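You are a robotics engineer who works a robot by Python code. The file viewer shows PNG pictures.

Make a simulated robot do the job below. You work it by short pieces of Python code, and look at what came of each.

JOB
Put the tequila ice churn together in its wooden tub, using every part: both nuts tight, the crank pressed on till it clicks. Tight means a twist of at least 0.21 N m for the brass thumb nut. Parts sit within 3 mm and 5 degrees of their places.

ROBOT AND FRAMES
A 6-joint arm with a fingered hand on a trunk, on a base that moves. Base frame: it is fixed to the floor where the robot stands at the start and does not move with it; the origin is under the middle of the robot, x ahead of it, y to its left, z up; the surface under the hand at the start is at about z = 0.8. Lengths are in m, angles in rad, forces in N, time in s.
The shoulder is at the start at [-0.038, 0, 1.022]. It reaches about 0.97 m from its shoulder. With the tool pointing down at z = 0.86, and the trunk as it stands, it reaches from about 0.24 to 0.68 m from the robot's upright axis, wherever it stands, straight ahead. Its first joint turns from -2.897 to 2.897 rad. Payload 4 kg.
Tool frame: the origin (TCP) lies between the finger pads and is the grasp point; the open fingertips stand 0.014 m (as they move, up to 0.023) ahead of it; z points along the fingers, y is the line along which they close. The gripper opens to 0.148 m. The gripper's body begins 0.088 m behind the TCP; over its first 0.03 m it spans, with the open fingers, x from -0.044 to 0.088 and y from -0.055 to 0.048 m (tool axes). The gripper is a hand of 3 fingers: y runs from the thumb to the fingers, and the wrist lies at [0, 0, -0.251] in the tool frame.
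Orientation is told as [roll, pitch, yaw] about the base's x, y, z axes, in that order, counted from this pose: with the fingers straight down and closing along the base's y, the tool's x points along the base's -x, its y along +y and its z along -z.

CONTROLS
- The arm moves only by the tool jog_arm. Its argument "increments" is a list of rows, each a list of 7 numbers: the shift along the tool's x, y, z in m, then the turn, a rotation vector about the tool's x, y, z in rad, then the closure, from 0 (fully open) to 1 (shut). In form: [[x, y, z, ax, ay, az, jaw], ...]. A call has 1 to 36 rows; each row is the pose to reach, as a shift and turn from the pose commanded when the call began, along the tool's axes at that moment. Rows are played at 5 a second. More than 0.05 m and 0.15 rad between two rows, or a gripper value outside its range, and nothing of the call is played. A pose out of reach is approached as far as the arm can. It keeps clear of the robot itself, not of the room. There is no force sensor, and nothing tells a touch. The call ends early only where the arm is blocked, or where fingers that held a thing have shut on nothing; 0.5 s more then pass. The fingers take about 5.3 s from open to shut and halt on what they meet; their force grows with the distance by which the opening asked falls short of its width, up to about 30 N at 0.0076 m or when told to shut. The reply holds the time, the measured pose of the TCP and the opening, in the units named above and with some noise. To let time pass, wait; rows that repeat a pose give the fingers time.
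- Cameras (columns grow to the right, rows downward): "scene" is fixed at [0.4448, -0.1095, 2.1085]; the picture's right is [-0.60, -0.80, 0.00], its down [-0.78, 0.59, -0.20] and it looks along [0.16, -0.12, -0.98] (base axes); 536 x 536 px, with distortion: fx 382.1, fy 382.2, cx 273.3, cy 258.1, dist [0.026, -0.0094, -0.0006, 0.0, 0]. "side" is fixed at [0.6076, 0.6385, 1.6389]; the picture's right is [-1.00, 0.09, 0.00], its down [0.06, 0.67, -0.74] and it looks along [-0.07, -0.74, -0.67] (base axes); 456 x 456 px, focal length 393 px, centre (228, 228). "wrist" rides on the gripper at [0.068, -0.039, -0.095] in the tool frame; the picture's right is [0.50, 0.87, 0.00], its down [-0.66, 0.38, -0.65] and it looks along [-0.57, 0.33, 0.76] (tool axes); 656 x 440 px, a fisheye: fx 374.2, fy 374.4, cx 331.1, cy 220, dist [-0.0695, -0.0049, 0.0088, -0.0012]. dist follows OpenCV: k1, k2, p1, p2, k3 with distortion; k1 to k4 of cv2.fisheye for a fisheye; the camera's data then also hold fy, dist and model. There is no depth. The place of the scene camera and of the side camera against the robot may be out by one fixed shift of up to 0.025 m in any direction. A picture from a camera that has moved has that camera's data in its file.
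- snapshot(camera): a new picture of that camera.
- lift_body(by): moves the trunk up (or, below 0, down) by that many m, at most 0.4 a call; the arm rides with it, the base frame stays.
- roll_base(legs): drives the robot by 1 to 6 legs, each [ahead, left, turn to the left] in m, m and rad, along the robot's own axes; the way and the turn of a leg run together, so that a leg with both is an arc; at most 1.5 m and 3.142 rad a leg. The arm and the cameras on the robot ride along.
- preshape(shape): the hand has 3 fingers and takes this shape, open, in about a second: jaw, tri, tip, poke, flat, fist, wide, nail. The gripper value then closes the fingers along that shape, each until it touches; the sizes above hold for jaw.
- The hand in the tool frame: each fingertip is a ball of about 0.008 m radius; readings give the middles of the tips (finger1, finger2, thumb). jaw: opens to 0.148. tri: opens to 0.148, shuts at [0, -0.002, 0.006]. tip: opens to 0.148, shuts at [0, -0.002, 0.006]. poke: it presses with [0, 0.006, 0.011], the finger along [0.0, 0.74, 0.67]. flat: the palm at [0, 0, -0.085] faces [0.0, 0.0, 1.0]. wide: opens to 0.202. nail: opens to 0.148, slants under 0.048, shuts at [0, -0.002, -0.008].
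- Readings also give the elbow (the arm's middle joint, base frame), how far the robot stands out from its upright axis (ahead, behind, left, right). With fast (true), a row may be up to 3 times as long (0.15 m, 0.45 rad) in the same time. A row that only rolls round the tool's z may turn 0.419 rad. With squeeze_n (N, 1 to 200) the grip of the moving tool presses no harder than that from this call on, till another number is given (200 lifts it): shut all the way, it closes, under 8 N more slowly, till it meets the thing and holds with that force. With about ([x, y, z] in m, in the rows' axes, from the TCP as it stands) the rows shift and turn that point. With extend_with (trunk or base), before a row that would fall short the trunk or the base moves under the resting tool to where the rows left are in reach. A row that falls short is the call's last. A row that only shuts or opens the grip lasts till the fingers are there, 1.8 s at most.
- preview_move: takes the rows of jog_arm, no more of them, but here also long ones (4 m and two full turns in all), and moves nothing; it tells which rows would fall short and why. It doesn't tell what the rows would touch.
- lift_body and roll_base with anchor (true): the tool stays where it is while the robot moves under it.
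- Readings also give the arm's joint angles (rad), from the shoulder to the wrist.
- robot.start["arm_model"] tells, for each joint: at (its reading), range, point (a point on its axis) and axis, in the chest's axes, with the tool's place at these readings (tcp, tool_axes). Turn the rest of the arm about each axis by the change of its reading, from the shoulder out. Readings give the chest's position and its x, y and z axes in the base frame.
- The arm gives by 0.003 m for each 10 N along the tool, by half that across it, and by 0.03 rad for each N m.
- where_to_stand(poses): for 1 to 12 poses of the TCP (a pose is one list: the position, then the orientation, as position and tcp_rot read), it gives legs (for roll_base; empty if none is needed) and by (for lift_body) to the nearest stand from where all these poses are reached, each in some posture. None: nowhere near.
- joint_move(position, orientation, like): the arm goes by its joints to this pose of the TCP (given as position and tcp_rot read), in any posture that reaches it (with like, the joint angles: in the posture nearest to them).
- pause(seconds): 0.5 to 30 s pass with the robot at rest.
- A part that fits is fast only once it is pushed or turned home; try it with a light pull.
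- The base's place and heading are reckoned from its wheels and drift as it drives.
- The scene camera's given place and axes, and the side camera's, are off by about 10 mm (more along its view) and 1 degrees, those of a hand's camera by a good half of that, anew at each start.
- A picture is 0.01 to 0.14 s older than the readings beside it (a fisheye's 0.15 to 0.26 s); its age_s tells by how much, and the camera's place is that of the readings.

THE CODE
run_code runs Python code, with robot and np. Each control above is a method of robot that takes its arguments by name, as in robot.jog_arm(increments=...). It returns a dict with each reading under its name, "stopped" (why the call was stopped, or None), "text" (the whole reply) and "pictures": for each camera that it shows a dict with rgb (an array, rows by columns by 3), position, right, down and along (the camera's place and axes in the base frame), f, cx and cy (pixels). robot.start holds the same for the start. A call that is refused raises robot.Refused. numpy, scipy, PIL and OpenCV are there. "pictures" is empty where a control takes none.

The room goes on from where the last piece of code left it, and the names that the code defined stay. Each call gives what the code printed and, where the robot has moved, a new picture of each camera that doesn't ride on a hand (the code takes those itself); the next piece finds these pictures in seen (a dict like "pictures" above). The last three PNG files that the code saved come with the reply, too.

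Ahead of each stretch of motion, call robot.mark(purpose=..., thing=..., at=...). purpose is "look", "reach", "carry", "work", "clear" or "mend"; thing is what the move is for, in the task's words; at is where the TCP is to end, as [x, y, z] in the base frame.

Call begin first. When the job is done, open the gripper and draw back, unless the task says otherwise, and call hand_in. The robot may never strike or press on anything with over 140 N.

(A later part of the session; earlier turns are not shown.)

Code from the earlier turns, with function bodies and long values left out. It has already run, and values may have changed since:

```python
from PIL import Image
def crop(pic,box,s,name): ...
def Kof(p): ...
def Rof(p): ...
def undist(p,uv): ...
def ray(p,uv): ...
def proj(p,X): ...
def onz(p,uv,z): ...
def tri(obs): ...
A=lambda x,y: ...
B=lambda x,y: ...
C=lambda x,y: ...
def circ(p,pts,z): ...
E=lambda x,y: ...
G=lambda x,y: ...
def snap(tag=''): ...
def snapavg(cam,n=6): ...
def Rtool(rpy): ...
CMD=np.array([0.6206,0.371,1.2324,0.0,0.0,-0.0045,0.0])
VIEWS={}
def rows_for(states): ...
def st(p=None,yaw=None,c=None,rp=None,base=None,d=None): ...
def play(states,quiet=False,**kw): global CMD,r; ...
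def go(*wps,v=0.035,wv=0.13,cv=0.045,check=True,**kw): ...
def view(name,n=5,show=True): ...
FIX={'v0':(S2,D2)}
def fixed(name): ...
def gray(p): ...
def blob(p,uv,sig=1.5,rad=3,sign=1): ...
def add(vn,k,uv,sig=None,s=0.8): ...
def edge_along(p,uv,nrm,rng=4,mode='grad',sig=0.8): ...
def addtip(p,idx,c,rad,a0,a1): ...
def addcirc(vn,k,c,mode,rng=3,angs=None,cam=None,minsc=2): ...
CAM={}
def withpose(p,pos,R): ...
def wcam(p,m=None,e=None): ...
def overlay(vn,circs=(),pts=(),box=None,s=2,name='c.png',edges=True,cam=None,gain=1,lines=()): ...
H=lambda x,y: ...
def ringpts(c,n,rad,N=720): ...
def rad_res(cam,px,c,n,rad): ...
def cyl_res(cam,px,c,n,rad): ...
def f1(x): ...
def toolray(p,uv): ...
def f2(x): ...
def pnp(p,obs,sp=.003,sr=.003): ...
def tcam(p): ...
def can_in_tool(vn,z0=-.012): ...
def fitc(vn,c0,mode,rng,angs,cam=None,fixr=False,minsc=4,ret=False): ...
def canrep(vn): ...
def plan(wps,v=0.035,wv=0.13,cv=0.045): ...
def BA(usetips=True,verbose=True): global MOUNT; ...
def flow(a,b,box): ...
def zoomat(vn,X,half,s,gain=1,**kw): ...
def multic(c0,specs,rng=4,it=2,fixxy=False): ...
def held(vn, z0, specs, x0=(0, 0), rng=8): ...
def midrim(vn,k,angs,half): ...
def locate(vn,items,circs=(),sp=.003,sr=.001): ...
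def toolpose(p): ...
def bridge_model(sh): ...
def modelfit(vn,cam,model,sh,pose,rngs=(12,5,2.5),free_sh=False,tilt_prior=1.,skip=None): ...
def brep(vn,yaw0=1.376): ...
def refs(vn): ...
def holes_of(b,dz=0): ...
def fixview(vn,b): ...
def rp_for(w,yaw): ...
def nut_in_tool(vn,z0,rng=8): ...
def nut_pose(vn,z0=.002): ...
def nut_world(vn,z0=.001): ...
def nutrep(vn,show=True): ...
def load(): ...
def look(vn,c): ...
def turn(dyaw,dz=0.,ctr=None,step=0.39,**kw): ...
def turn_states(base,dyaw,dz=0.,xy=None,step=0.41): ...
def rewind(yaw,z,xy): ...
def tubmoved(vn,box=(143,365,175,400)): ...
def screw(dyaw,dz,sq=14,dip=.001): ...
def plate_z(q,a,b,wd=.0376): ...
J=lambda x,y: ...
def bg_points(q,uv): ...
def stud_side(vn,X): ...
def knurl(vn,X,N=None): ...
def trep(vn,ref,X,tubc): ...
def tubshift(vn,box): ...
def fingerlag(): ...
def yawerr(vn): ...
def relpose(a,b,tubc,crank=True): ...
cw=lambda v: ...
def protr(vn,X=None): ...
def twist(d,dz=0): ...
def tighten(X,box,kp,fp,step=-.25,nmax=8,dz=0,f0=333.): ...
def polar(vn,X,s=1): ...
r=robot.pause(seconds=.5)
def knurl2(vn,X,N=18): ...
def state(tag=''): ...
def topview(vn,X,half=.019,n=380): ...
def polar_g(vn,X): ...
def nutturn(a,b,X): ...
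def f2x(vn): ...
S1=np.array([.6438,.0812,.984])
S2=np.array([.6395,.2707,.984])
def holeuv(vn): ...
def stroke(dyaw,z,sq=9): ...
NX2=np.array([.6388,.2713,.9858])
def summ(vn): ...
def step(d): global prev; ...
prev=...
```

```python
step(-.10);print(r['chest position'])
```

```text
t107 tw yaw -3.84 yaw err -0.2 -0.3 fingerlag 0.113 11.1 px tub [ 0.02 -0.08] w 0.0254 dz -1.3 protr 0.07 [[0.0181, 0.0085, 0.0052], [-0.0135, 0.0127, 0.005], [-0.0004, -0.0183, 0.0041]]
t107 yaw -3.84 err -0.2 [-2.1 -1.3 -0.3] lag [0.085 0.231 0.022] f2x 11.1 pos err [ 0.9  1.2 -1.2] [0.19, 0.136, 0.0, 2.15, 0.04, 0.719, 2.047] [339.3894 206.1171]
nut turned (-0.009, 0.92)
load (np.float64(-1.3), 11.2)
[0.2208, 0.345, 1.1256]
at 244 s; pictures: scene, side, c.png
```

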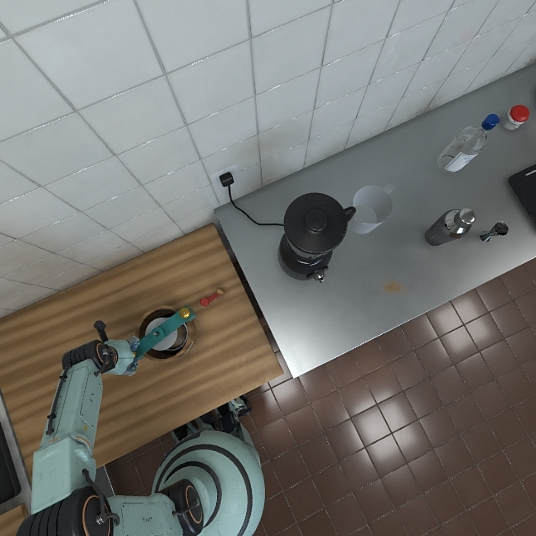

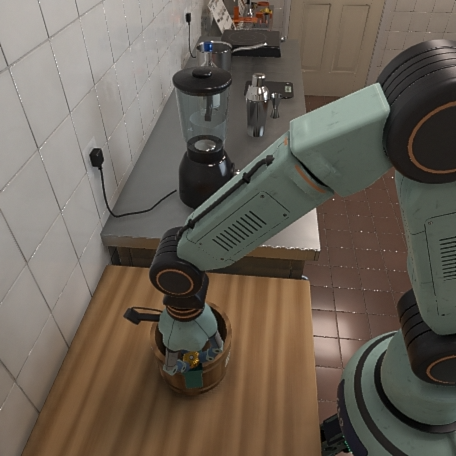

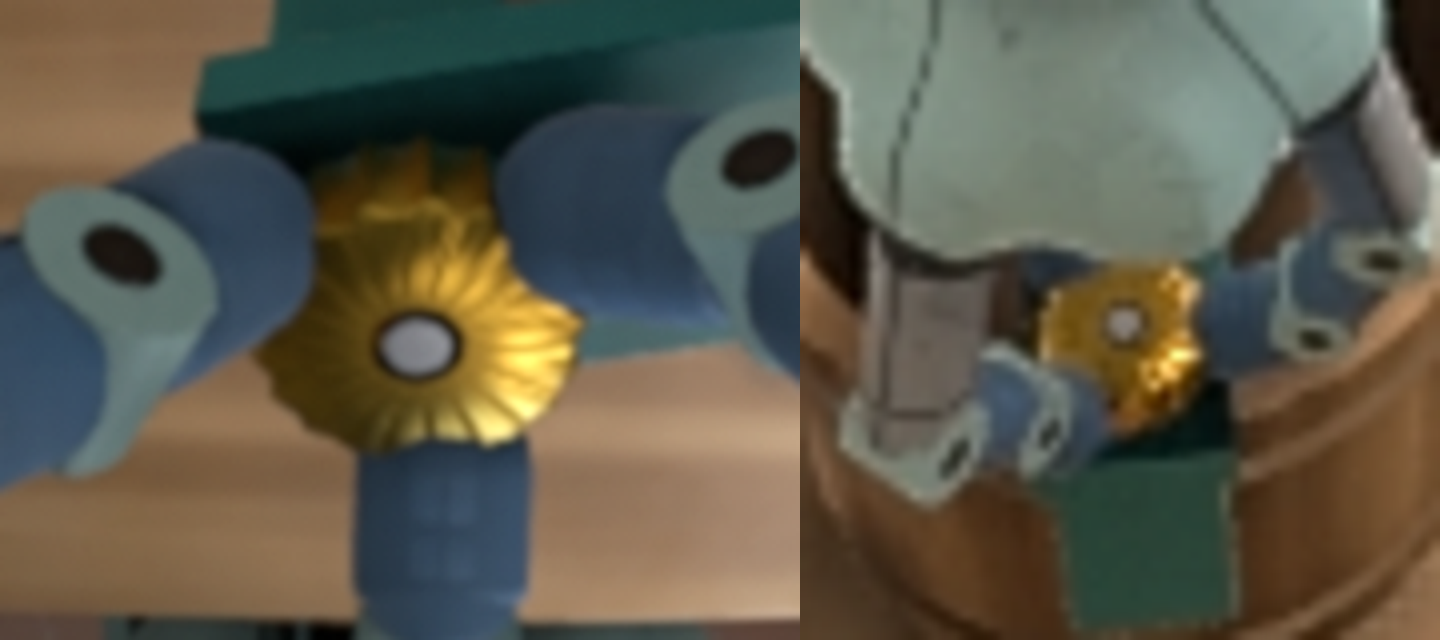

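```python
step(-.08);print(r['chest position'])
```

```text
t108 tw yaw -3.92 yaw err 0.8 1.5 fingerlag 0.071 7.8 px tub [ 0.03 -0.08] w 0.0257 dz -0.2 protr 0.11 [[0.0168, 0.0089, 0.0047], [-0.0154, 0.0124, 0.0056], [-0.0004, -0.0183, 0.0041]]
t108 yaw -3.92 err 0.8 [ 1.7 -1.3  1.5] lag [0.036 0.154 0.022] f2x 7.8 pos err [0.  0.4 0. ] [0.192, 0.138, 0.0, 2.145, 0.042, 0.723, 2.122] [337.663  207.5612]
nut turned (-0.109, 0.87)
load (np.float64(-0.2), 8.2)
[0.2211, 0.3449, 1.1256]
at 246 s; pictures: scene, side, c.png
```

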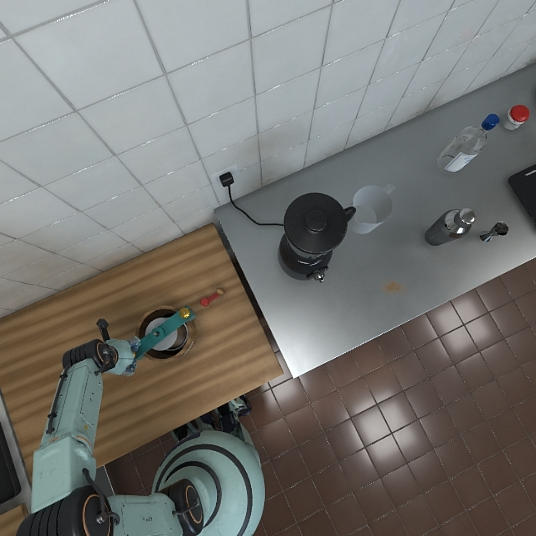

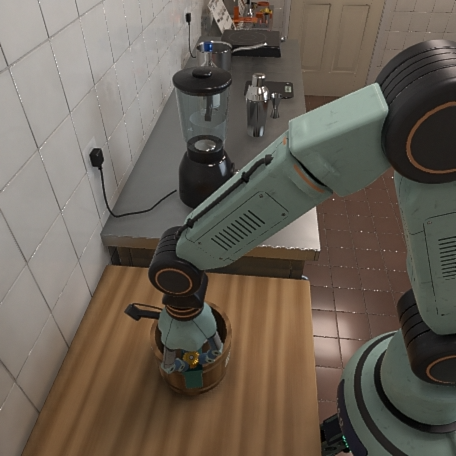

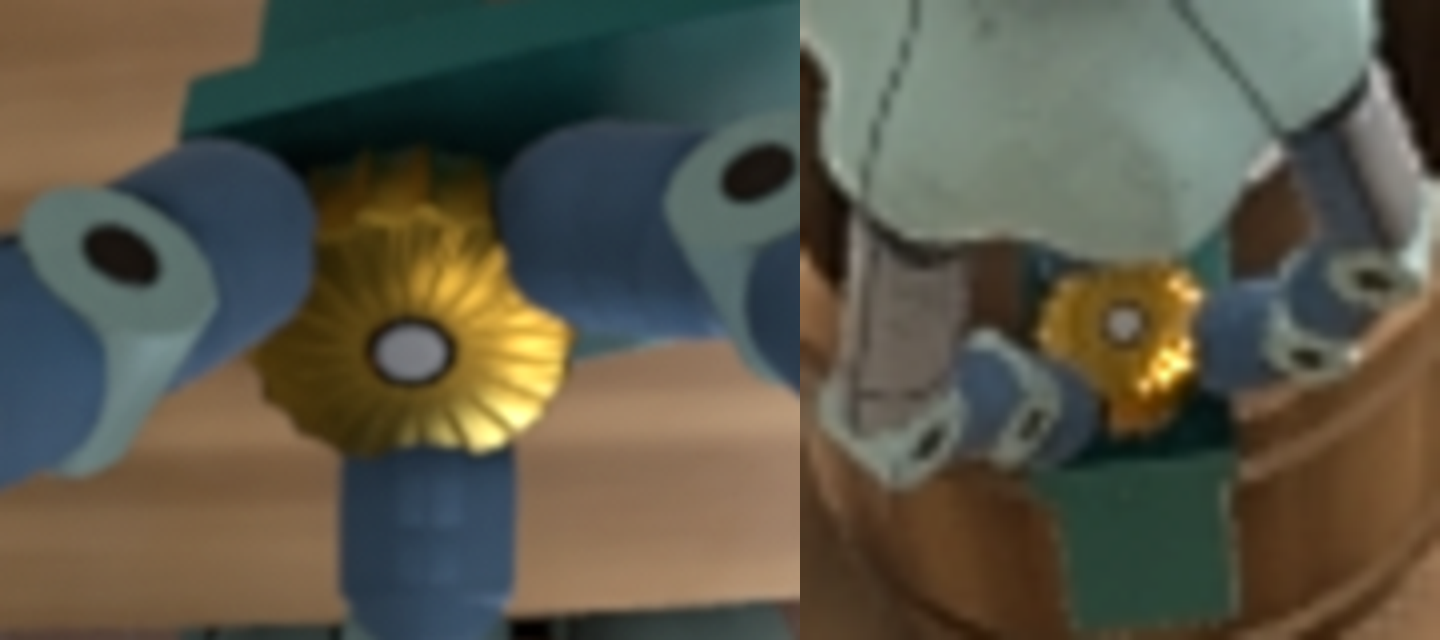

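```python
step(-.12);print(r['chest position'])
```

```text
t109 tw yaw -4.04 yaw err 6.8 5.7 fingerlag 0.015 5.4 px tub [-0.01 -0.05] w 0.0257 dz -0.5 protr 0.15 [[0.0161, 0.0099, 0.0053], [-0.0162, 0.0105, 0.0045], [-0.0004, -0.0183, 0.0041]]
t109 yaw -4.04 err 6.8 [ 1.8 -1.8  5.7] lag [-0.028  0.051  0.022] f2x 5.4 pos err [0.2 0.  0. ] [0.194, 0.14, 0.0, 2.145, 0.045, 0.724, 2.232] [337.0178 208.4039]
nut turned (-0.135, 0.9)
load (np.float64(-0.5), 7.2)
[0.2212, 0.3448, 1.1256]
at 247 s; pictures: scene, side, c.png
```

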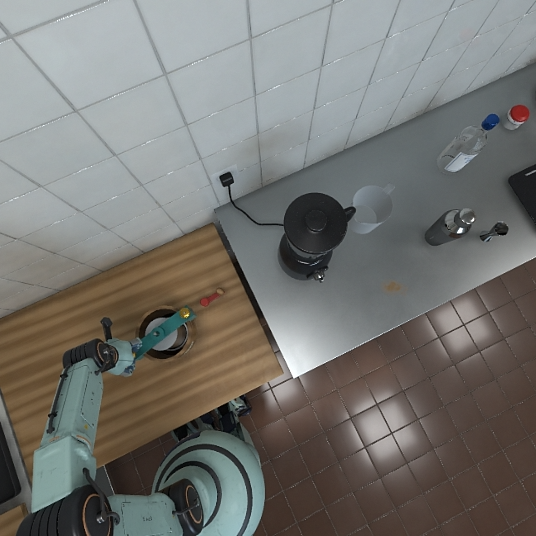

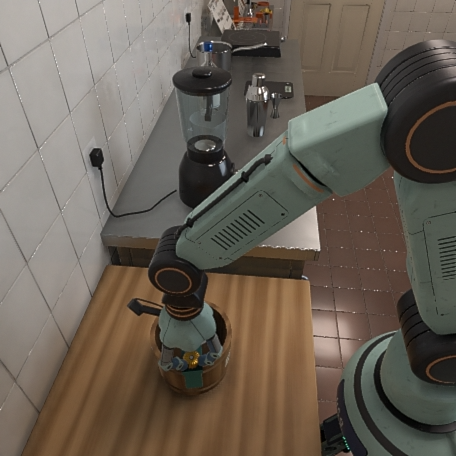

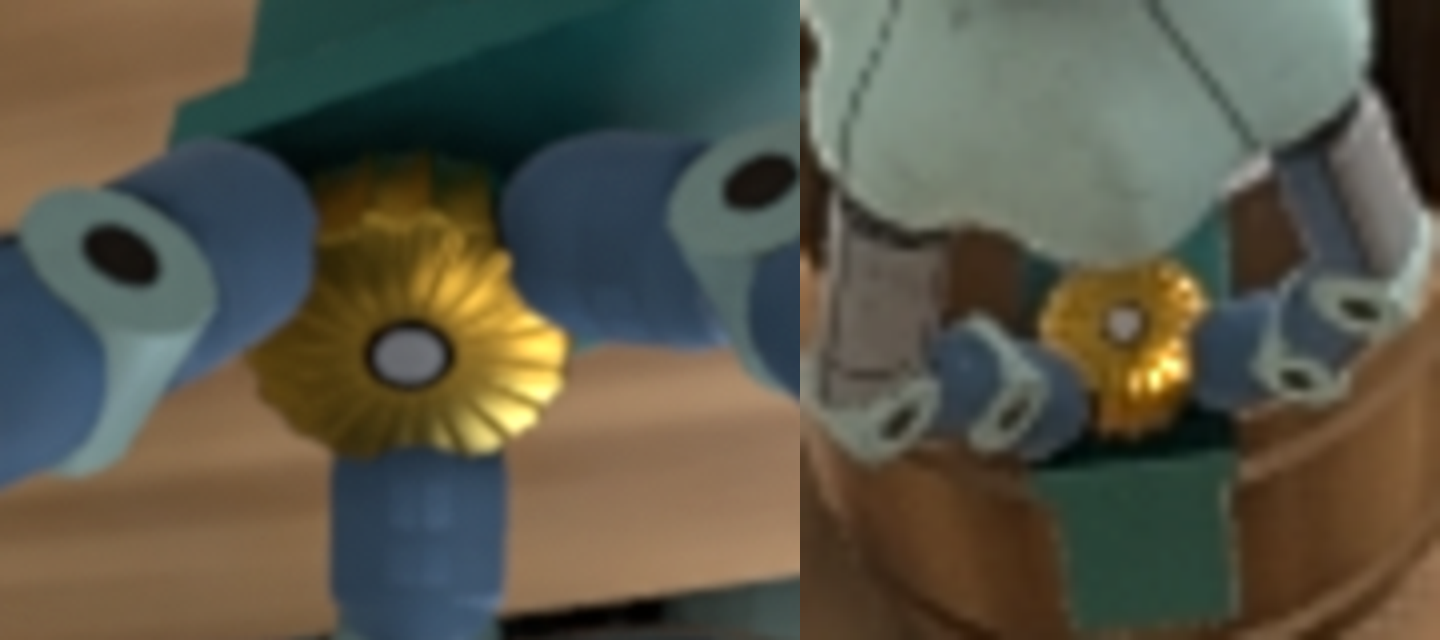

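```python
step(-.12);print(r['chest position'])
```

```text
t110 tw yaw -4.16 yaw err 8.8 12.7 fingerlag 0.002 5.2 px tub [ 0.   -0.06] w 0.0254 dz -1.1 protr 0.13 [[0.0161, 0.0099, 0.0053], [-0.0162, 0.0105, 0.0045], [0.0003, -0.0174, 0.0051]]
t110 yaw -4.16 err 8.8 [ 1.7 -1.  12.7] lag [-0.028  0.051 -0.017] f2x 5.2 pos err [ 0.3  0.2 -0.5] [0.194, 0.14, 0.0, 2.143, 0.042, 0.726, 2.351] [336.3366 208.1828]
nut turned (-0.092, 0.9)
load (np.float64(-1.1), 7.2)
[0.2212, 0.3447, 1.1256]
at 248 s; pictures: scene, side, c.png
```

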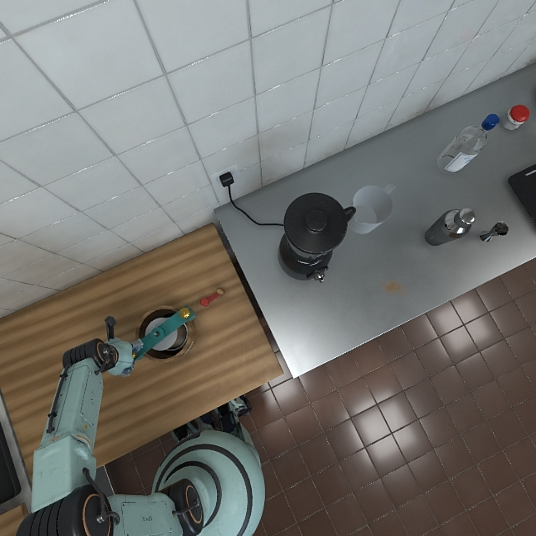

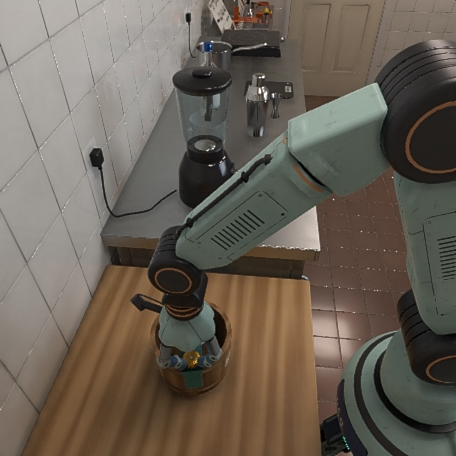

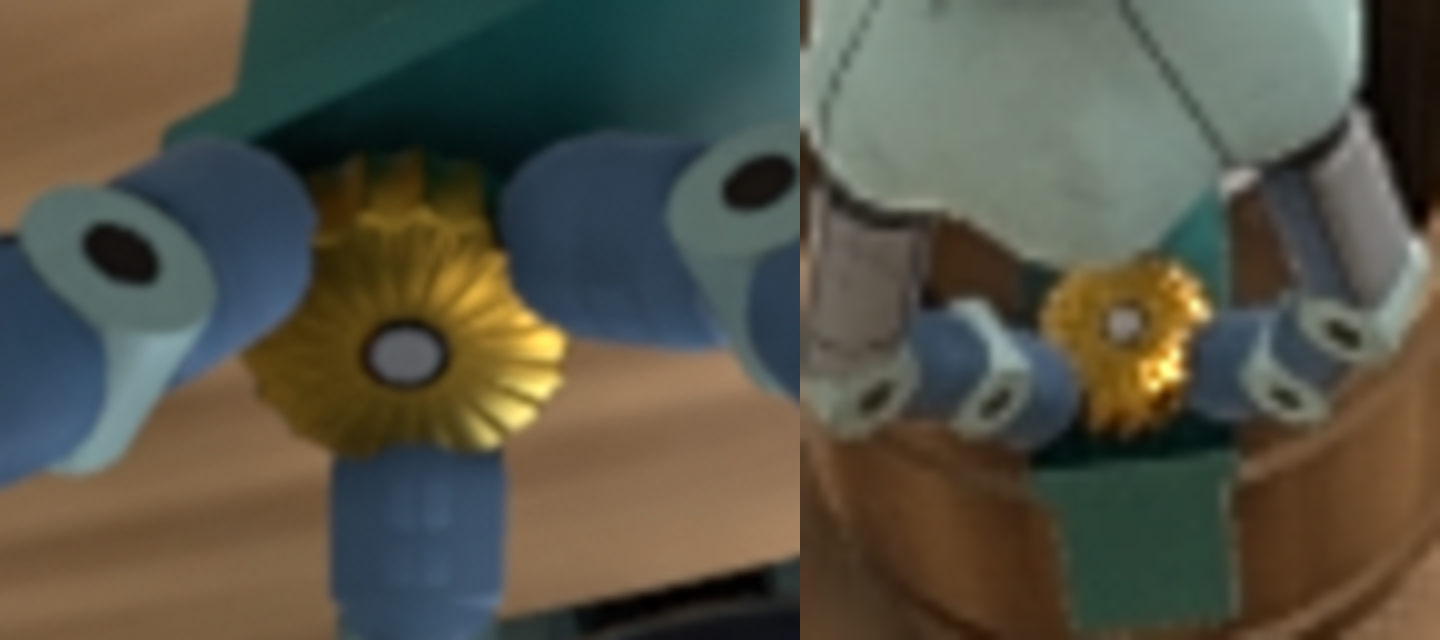

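```python
step(-.08);print(r['chest position'])
```

```text
t111 tw yaw -4.24 yaw err 14.8 14.3 fingerlag -0.005 5.7 px tub [ 0.   -0.05] w 0.0253 dz -0.8 protr 0.13 [[0.0161, 0.0099, 0.0053], [-0.0162, 0.0105, 0.0045], [0.0007, -0.0182, 0.0047]]
t111 yaw -4.24 err 14.8 [ 1.9 -0.3 14.3] lag [-0.028  0.051 -0.038] f2x 5.7 pos err [ 0.5  0.2 -0.4] [0.194, 0.14, 0.0, 2.143, 0.042, 0.726, 2.428] [336.6193 208.3203]
nut turned (-0.065, 0.92)
load (np.float64(-0.8), 2.2)
[0.2217, 0.3456, 1.1258]
at 249 s; pictures: scene, side, c.png
```

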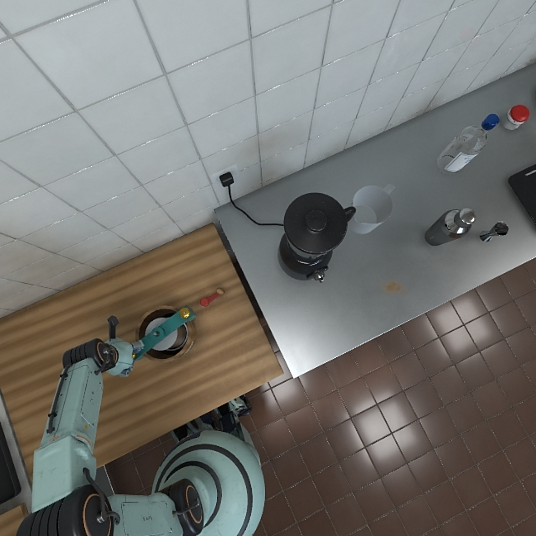

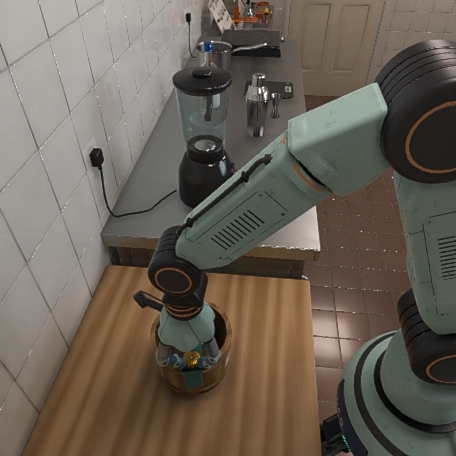

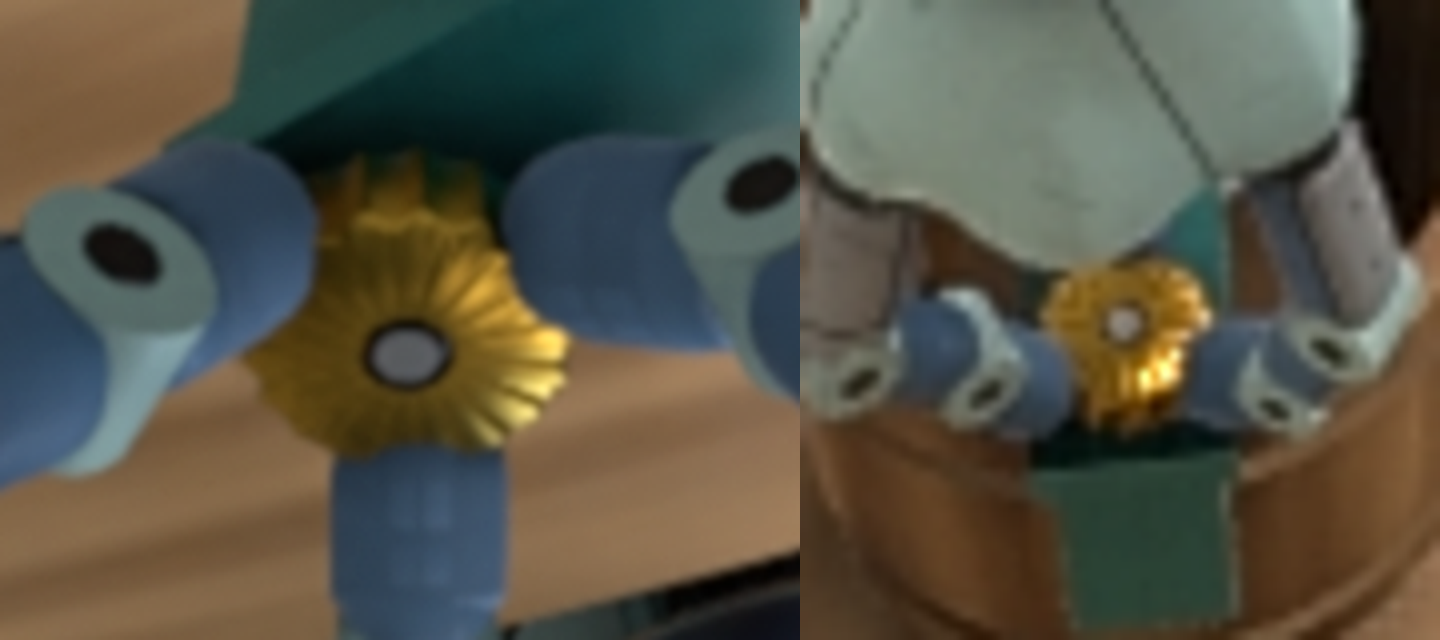

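```python
robot.mark(purpose='clear',thing='second brass thumb nut',at=[.62,.27,1.02])
play([st(c=.70)],quiet=True)
vn=state('released')[0];summ(vn);print(relpose(prev,vn,[.641,.177]),nutturn(prev,vn,NX2))
# finger joint geometry at closure .7
q=tcam(VIEWS['t83'])
for uv in [C(287,412),C(467,338),C(330,800)]:
    d=ray(q,uv);t=-q['position'][0]/d[0];print(q['position']+d*t, q['position']+d*((.008-q['position'][0])/d[0]))
VIEWS['Sx'],VIEWS['Dx']=FIX['n1']
H=np.array([.663,.030,.824])
Image.fromarray(np.hstack([zoomat('n3',H+[0,-.03,0],55,6,1.3,circs=[np.r_[H,.014],np.r_[H[:2],.80,.014]]),zoomat('Sx',H+[0,-.03,0],22,15,1.3,circs=[np.r_[H,.014],np.r_[H[:2],.80,.014]])])).save('c.png')
Image.fromarray(np.hstack([zoomat('n1',H+[0,-.03,0],55,6,1.5,circs=[np.r_[H,.014],np.r_[H[:2],.80,.014]]),zoomat('Dx',[.6413,.1763,.88],55,6,1.5,circs=[[.6413,.1763,.922,.086],[.6413,.1763,.801,.086],[.6413,.1763,.801,.076]])])).save('d.png')
```

```text
t112 released yaw -4.24 yaw err -1.2 -0.4 fingerlag -0.009 3.4 px tub [-0.03 -0.07] w 0.0451 dz -0.3 protr 0.12 [[0.0262, 0.0156, 0.0048], [-0.0265, 0.0145, 0.0056], [-0.0003, -0.0291, 0.0064]]
t112 yaw -4.24 err -1.2 [ 3.  -0.5 -0.4] lag [-0.013 -0.023  0.01 ] f2x 3.4 pos err [0.7 2.  0.1] [0.192, 0.136, 0.0, 2.145, 0.042, 0.728, 2.443] [337.7196 202.7678]
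[ -1.6   0.9   0.6   0.6  -1.  -13.1] (0.022, 0.96)
[ 0.     -0.0589 -0.0338] [ 0.008  -0.0573 -0.0415]
[ 0.     -0.0387 -0.0023] [ 0.008  -0.0393 -0.0135]
[ 0.     -0.0394 -0.081 ] [ 0.008  -0.0399 -0.0834]
at 250 s; pictures: scene, side, c.png, d.png
```

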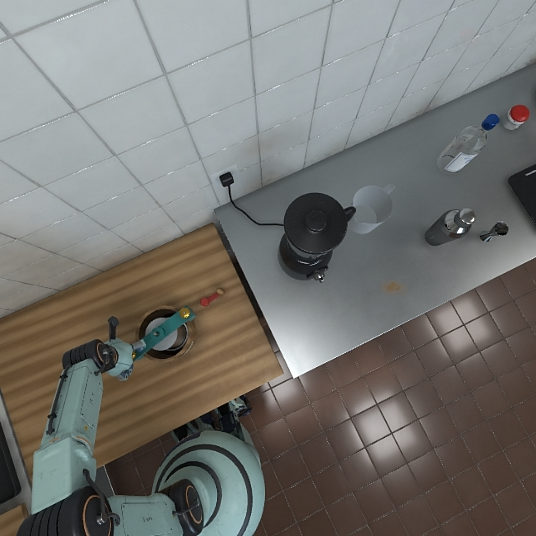

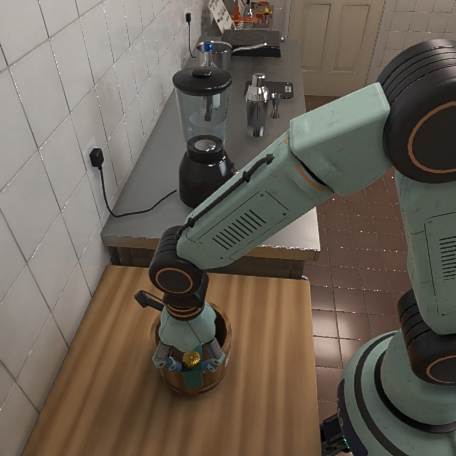

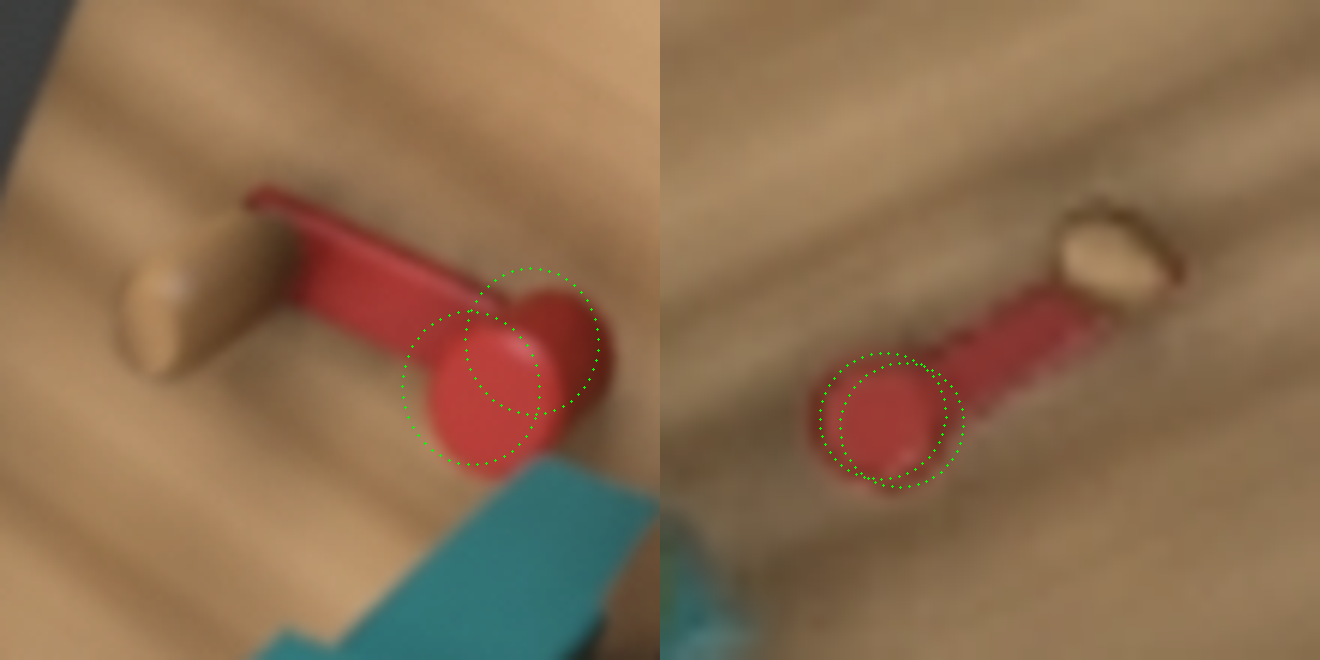

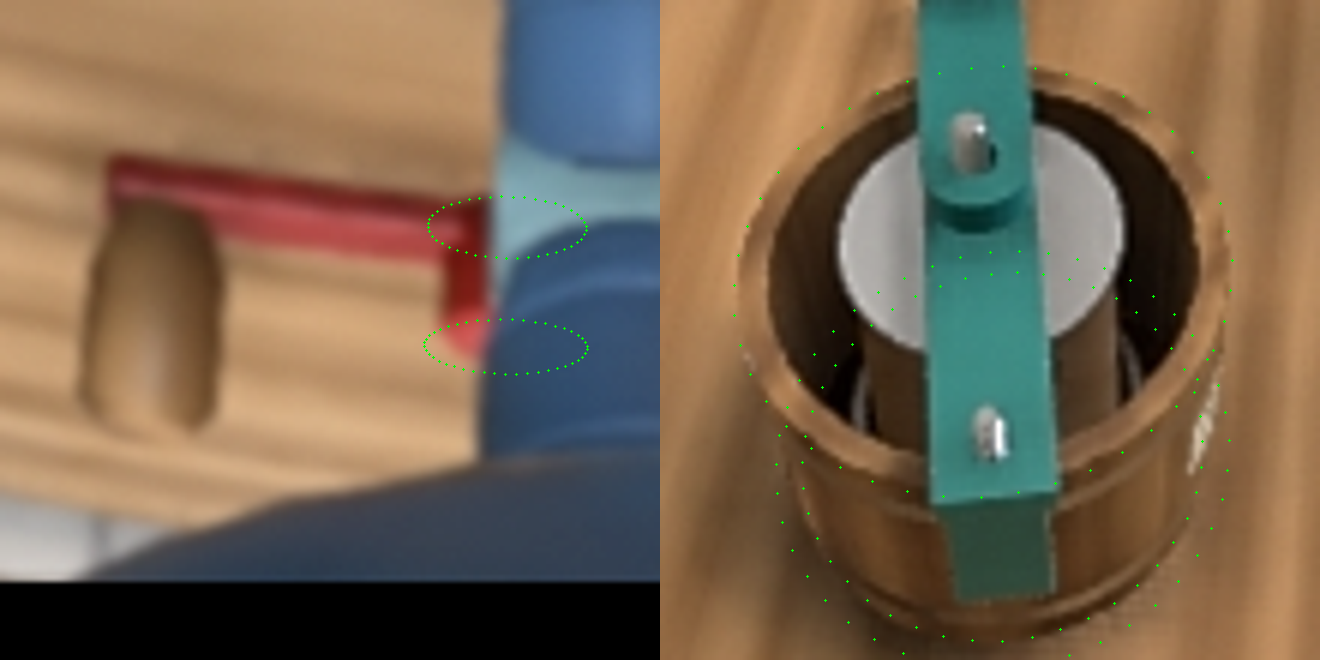

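```python
robot.mark(purpose='mend',thing='wooden tub',at=[.583,.179,.873])
W=[st([.632,.269,1.02],-4.1),st([.565,.215,1.025],-2.9,c=.6,rp=(.05,0)),st([.515,.145,.965],-1.65,c=.47,rp=(.2,0)),st([.521,.139,.91],-1.33,c=.45,rp=(.25,0)),st([.531,.1423,.873],-1.31,c=.45,rp=(.25,0))]
s=plan(W,.035,.14);print(len(s),robot.preview_move(increments=rows_for(s))['text'])
```

```text
26 every row is in reach
fingertips at the last pose, as now bent (base frame): [[0.541, 0.172, 0.873], [0.553, 0.121, 0.871], [0.504, 0.135, 0.86]]
at 250 s; pictures: scene, side
```

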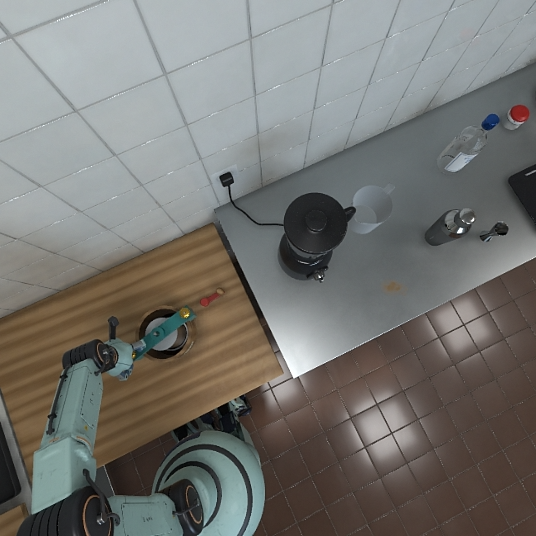

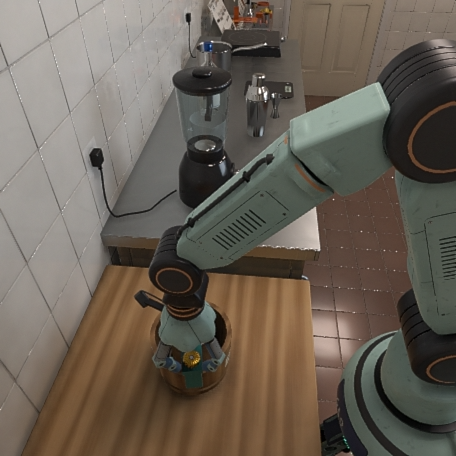

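```python
def handpts(s):
    rt=np.interp(s[6],[0,.7,1],[.082,.031,.008]);R_=Rtool(s[3:6]);P=[]
    chain=np.array([[rt,.006],[rt+.009,-.012],[.058+(rt-.031)*.55,-.041],[.04,-.085]])
    for a in np.radians([30,150,270]):
        for i in range(3):
            for f in np.linspace(0,1,5): rr,z=chain[i]*(1-f)+chain[i+1]*f;P.append([rr*np.cos(a),rr*np.sin(a),z,.0095])
    for a in np.linspace(0,6.28,16):
        for z in(-.095,-.12,-.15): P.append([.045*np.cos(a),.045*np.sin(a),z,.008])
    P.append([.072,-.042,-.1,.02]);P=np.array(P);return s[:3]+P[:,:3]@R_.T,P[:,3]
def sdbox(P,c,h):
    q=np.abs(P-c)-h;return np.linalg.norm(np.maximum(q,0),axis=1)+np.minimum(q.max(1),0)
def sdcyl(P,c,r_,z0,z1):
    q=np.c_[np.hypot(*(P[:,:2]-c).T)-r_,np.abs(P[:,2]-(z0+z1)/2)-(z1-z0)/2];return np.linalg.norm(np.maximum(q,0),axis=1)+np.minimum(q.max(1),0)
def churn_sd(P,c,ang):
    u=np.array([np.cos(ang),np.sin(ang)]);L=np.c_[(P[:,:2]-c)@u,(P[:,:2]-c)@[-u[1],u[0]],P[:,2]];A=L.copy();A[:,0]=np.abs(A[:,0])
    return np.min([sdcyl(L,[0,0],np.interp(L[:,2],[.8,.922],[.077,.086]),.8,.922),sdcyl(L,[0,0],.046,.8,.95),sdbox(L,[0,0,.963],[.111,.017,.008]),sdbox(A,[.095,0,.92],[.016,.016,.04]),sdcyl(A,[.095,0],.015,.96,.986),sdcyl(L,[0,0],.018,.96,.986),sdcyl(L,[0,0],.006,.96,1.005)],0)
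def clear(S_,c,ang): return [round(float((churn_sd(handpts(s)[0],np.array(c),ang)-handpts(s)[1]).min()*1e3)) for s in S_]
cl=clear(s,[.6413,.1763],np.radians(91.4));print(cl)
if min(cl[1:])>=5:
    play(s);view('p0');fixed('p0')
```

```text
[7, 20, 20, 21, 22, 24, 29, 33, 33, 34, 36, 37, 39, 40, 43, 47, 45, 44, 44, 35, 25, 13, 11, 7, 6, 6]
t 255.3 cmd [ 0.531   0.1423  0.873   0.25    0.     -1.31    0.45  ] 
  err mm [-0.1 -0.3 -0.9] rot [0.248, 0.001, -1.308] w 0.08 q [0.78, 0.346, 0.0, 2.468, 1.26, 0.326, -2.262] 
  tips [[0.0407, 0.0239, 0.0062], [-0.0422, 0.0244, 0.0062], [-0.0003, -0.0482, 0.0055]] chest [0.2214, 0.3458, 1.1258] [0.2788, 0.3447, -0.007]
at 255 s; pictures: scene, side, c.png
```

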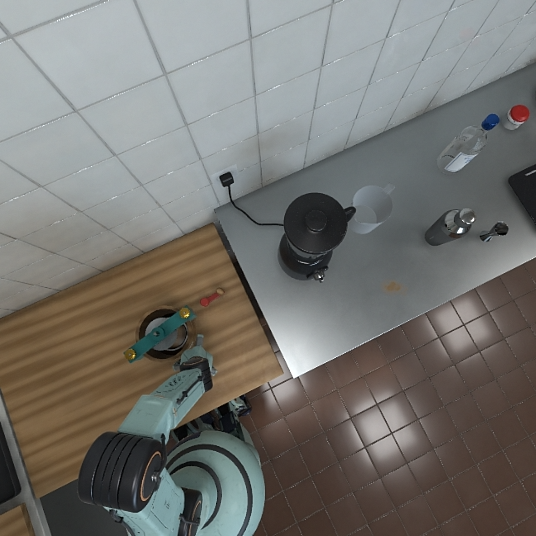

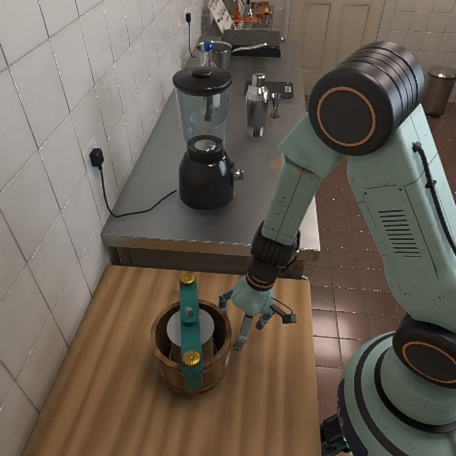

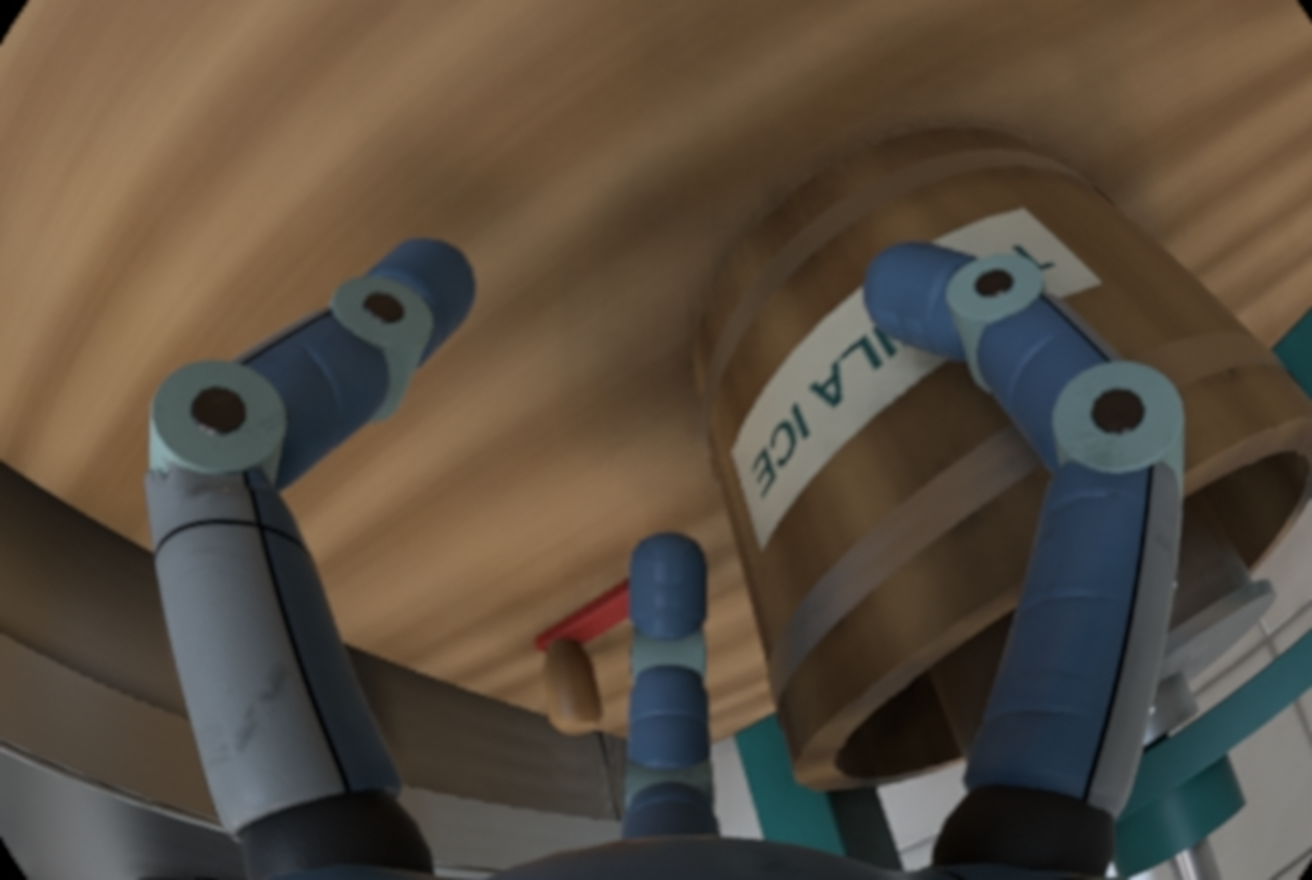

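```python
def nuts(name,g):
    out=[]
    for X in g:
        ob=[]
        for cam,p in zip((CAM['S'],CAM['D']),FIX[name]):
            u=proj(cam,X);a=p['rgb'].astype(float);m=(a[:,:,0]-a[:,:,2]>70)&(a[:,:,2]<.42*a[:,:,0]+0)|((a[:,:,0]>225)&(a[:,:,1]>180)&(a[:,:,2]<200))
            Y,X_=np.mgrid[:a.shape[0],:a.shape[1]]
            for rad in(16,11,11):
                mm=m&(np.hypot(X_-u[0],Y-u[1])<rad)
                if mm.sum()>10: u=np.array([X_[mm].mean(),Y[mm].mean()])
            ob.append((cam,blob(dict(rgb=np.dstack([a[:,:,2]/(a[:,:,0]+20)]*3)),u,1.1,2.5,-1)))
        out.append(tri(ob))
    return out
S2=np.array([.6388,.2713,.9855]);print(nuts('p0',[S1,S2]))
go(st([.558,.162,.873]),v=.007)
view('p1');fixed('p1');D_=np.array([.016,.012,0]);print(nuts('p1',[S1+D_,S2+D_]))
```

```text
[(array([0.6437, 0.0811, 0.9843]), [[0.0, 0.0], [-0.0, -0.0]]), (array([0.6394, 0.2701, 0.9843]), [[0.1, 0.1], [-0.2, -0.0]])]
t 257.4 cmd [ 0.558  0.162  0.873  0.25   0.    -1.31   0.45 ] 
  err mm [-5.9 -2.7  0.4] rot [0.252, -0.001, -1.325] w 0.08 q [0.688, 0.339, 0.0, 2.457, 1.285, 0.297, -2.178] 
  tips [[0.0452, 0.0188, 0.0059], [-0.0464, 0.0165, 0.0049], [-0.0003, -0.0482, 0.0055]] chest [0.2194, 0.3432, 1.1249] [0.2788, 0.3447, -0.007]
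[(array([0.6541, 0.0863, 0.9841]), [[-0.1, -0.2], [0.3, 0.0]]), (array([0.6517, 0.2758, 0.984 ]), [[0.0, 0.0], [-0.0, -0.0]])]
at 258 s; pictures: scene, side, c.png
```

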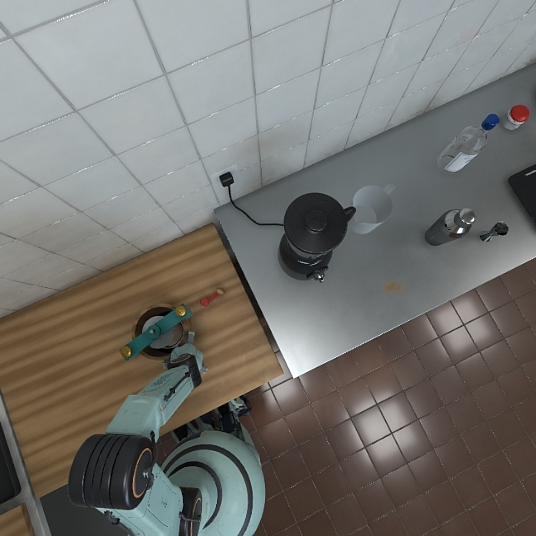

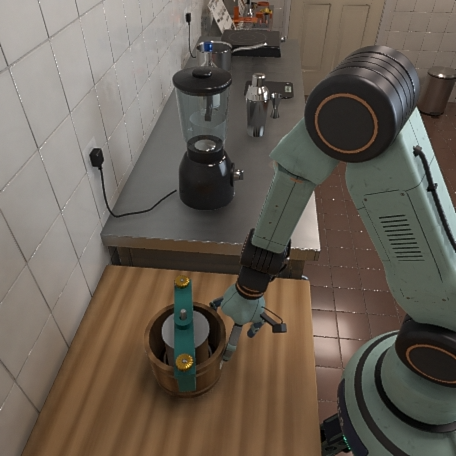

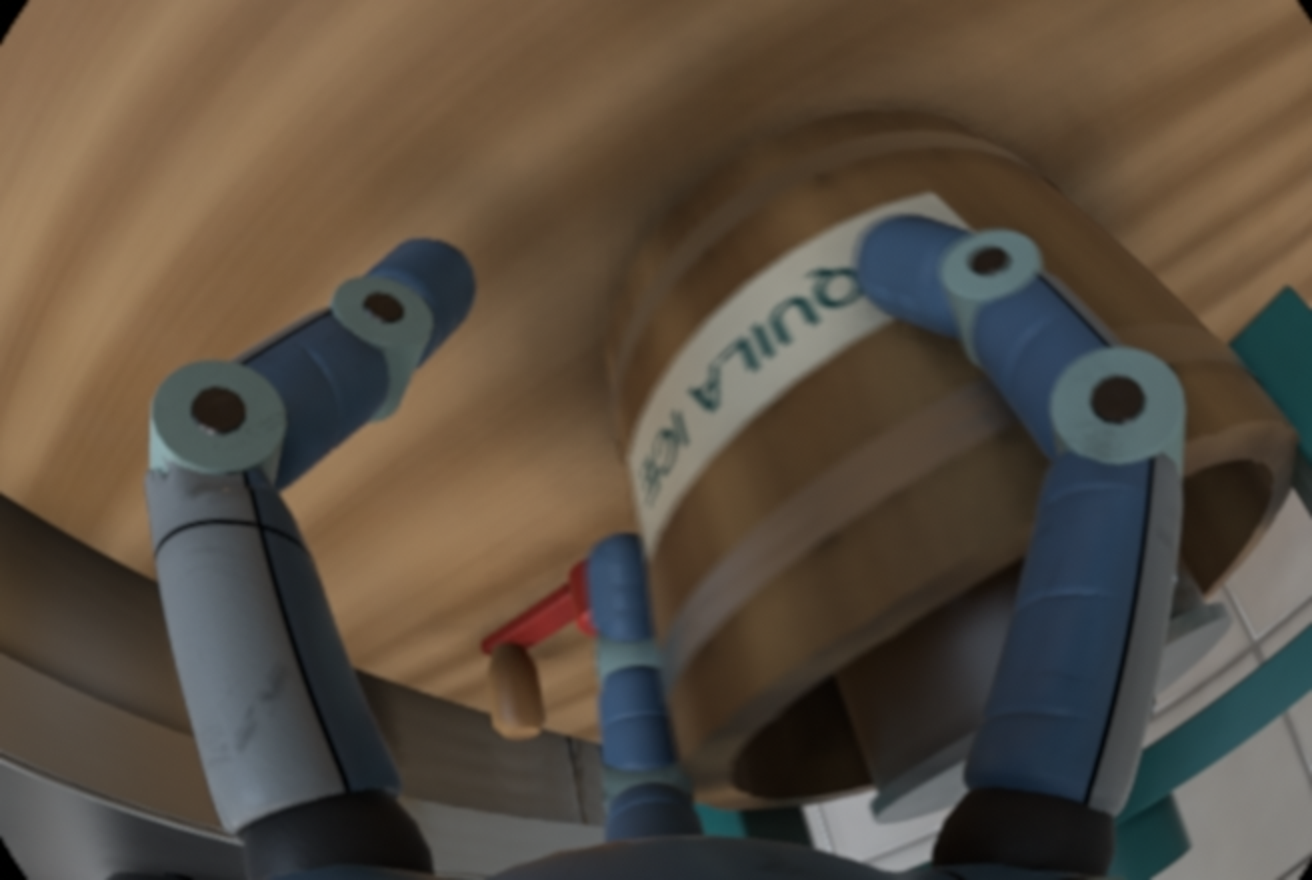

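```python
go(st([.588,.187,.873]),v=.007)
view('p2');fixed('p2');D_=np.array([.041,.029,0]);NN=nuts('p2',[S1+D_,S2+D_]);print(NN)
TC=(NN[0][0]+NN[1][0])/2;TA=np.arctan2(*(NN[1][0]-NN[0][0])[[1,0]]);print(TC,np.degrees(TA))
```

```text
t 260.6 cmd [ 0.588  0.187  0.873  0.25   0.    -1.31   0.45 ] 
  err mm [-5.4 -3.7  0.6] rot [0.246, -0.003, -1.334] w 0.0811 q [0.564, 0.342, 0.0, 2.426, 1.258, 0.257, -2.023] 
  tips [[0.0434, 0.0278, 0.0064], [-0.0425, 0.0211, 0.0054], [-0.0003, -0.0482, 0.0055]] chest [0.2198, 0.3433, 1.125] [0.2789, 0.3447, -0.007]
[(array([0.6853, 0.1131, 0.9839]), [[-0.0, -0.0], [0.0, 0.0]]), (array([0.6973, 0.3017, 0.9839]), [[0.0, 0.0], [-0.1, -0.0]])]
[0.6913 0.2074 0.9839] 86.37606827813602
at 261 s; pictures: scene, side, c.png
```

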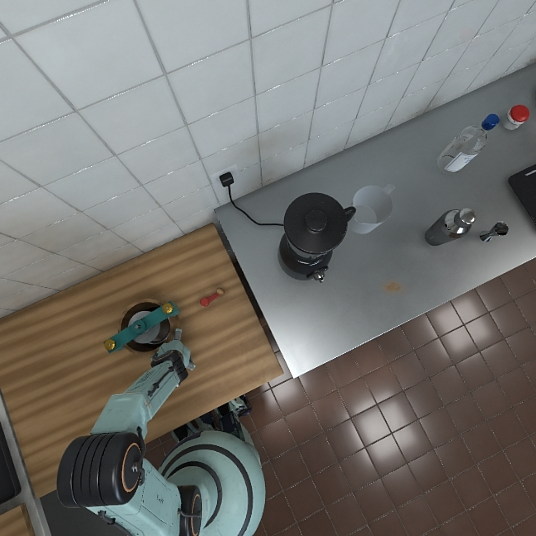

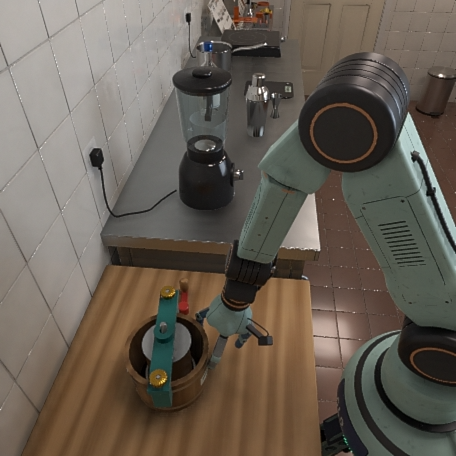

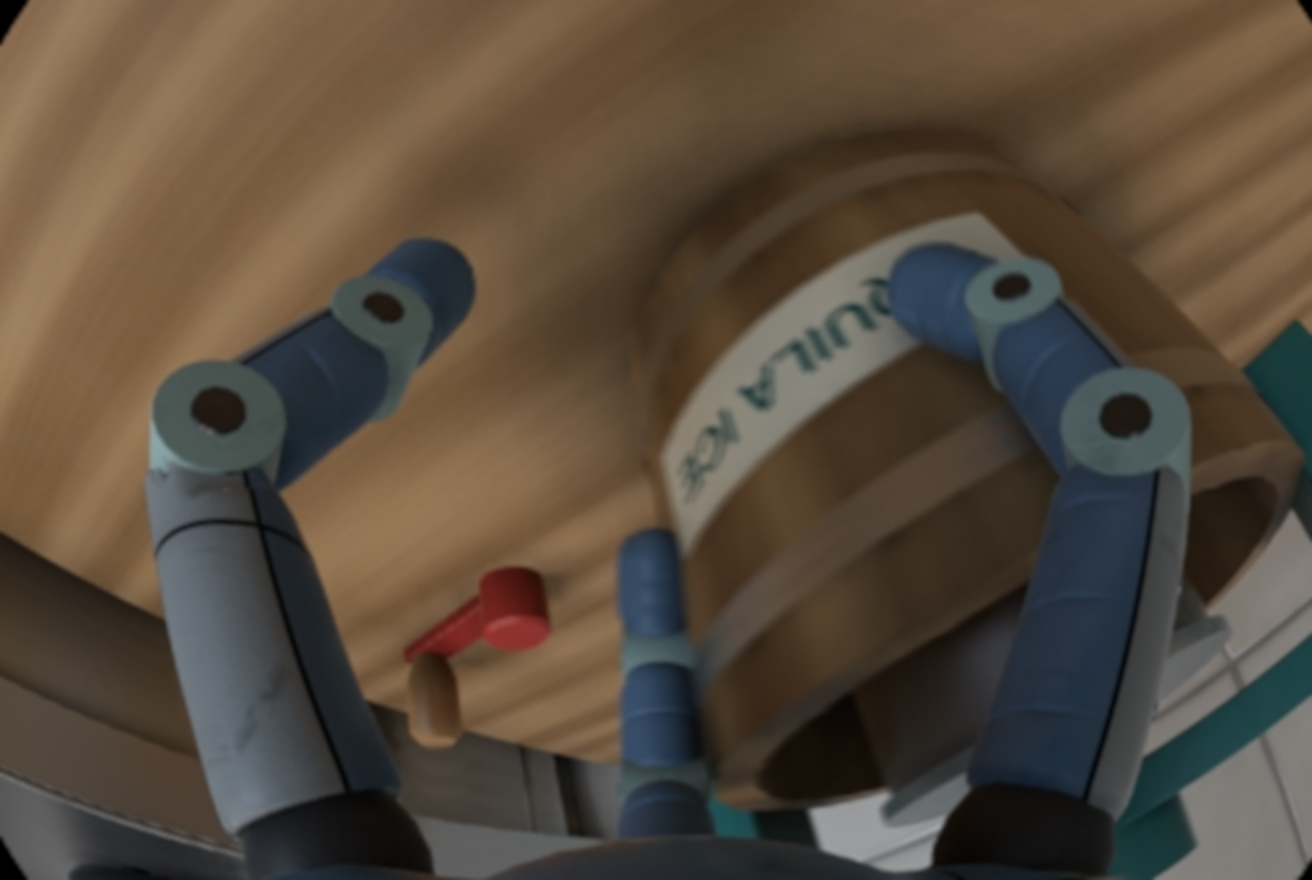

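```python
VIEWS['Sx'],VIEWS['Dx']=FIX['p2']
H=np.array([.6645,.0325,.822]);cs=[np.r_[H,.0135],np.r_[H[:2],.80,.0135]]
Image.fromarray(np.vstack([np.hstack([zoomat(v,H+[0,-.01,-.005],h_,s_,1.3,circs=cs,pts=[H]) for v,h_,s_ in row]) for row in((('n3',30,8),('p2',40,6)),(('Sx',12,20),('Dx',15,16)))])).save('c.png')
```

```text
at 261 s; pictures: c.png
```

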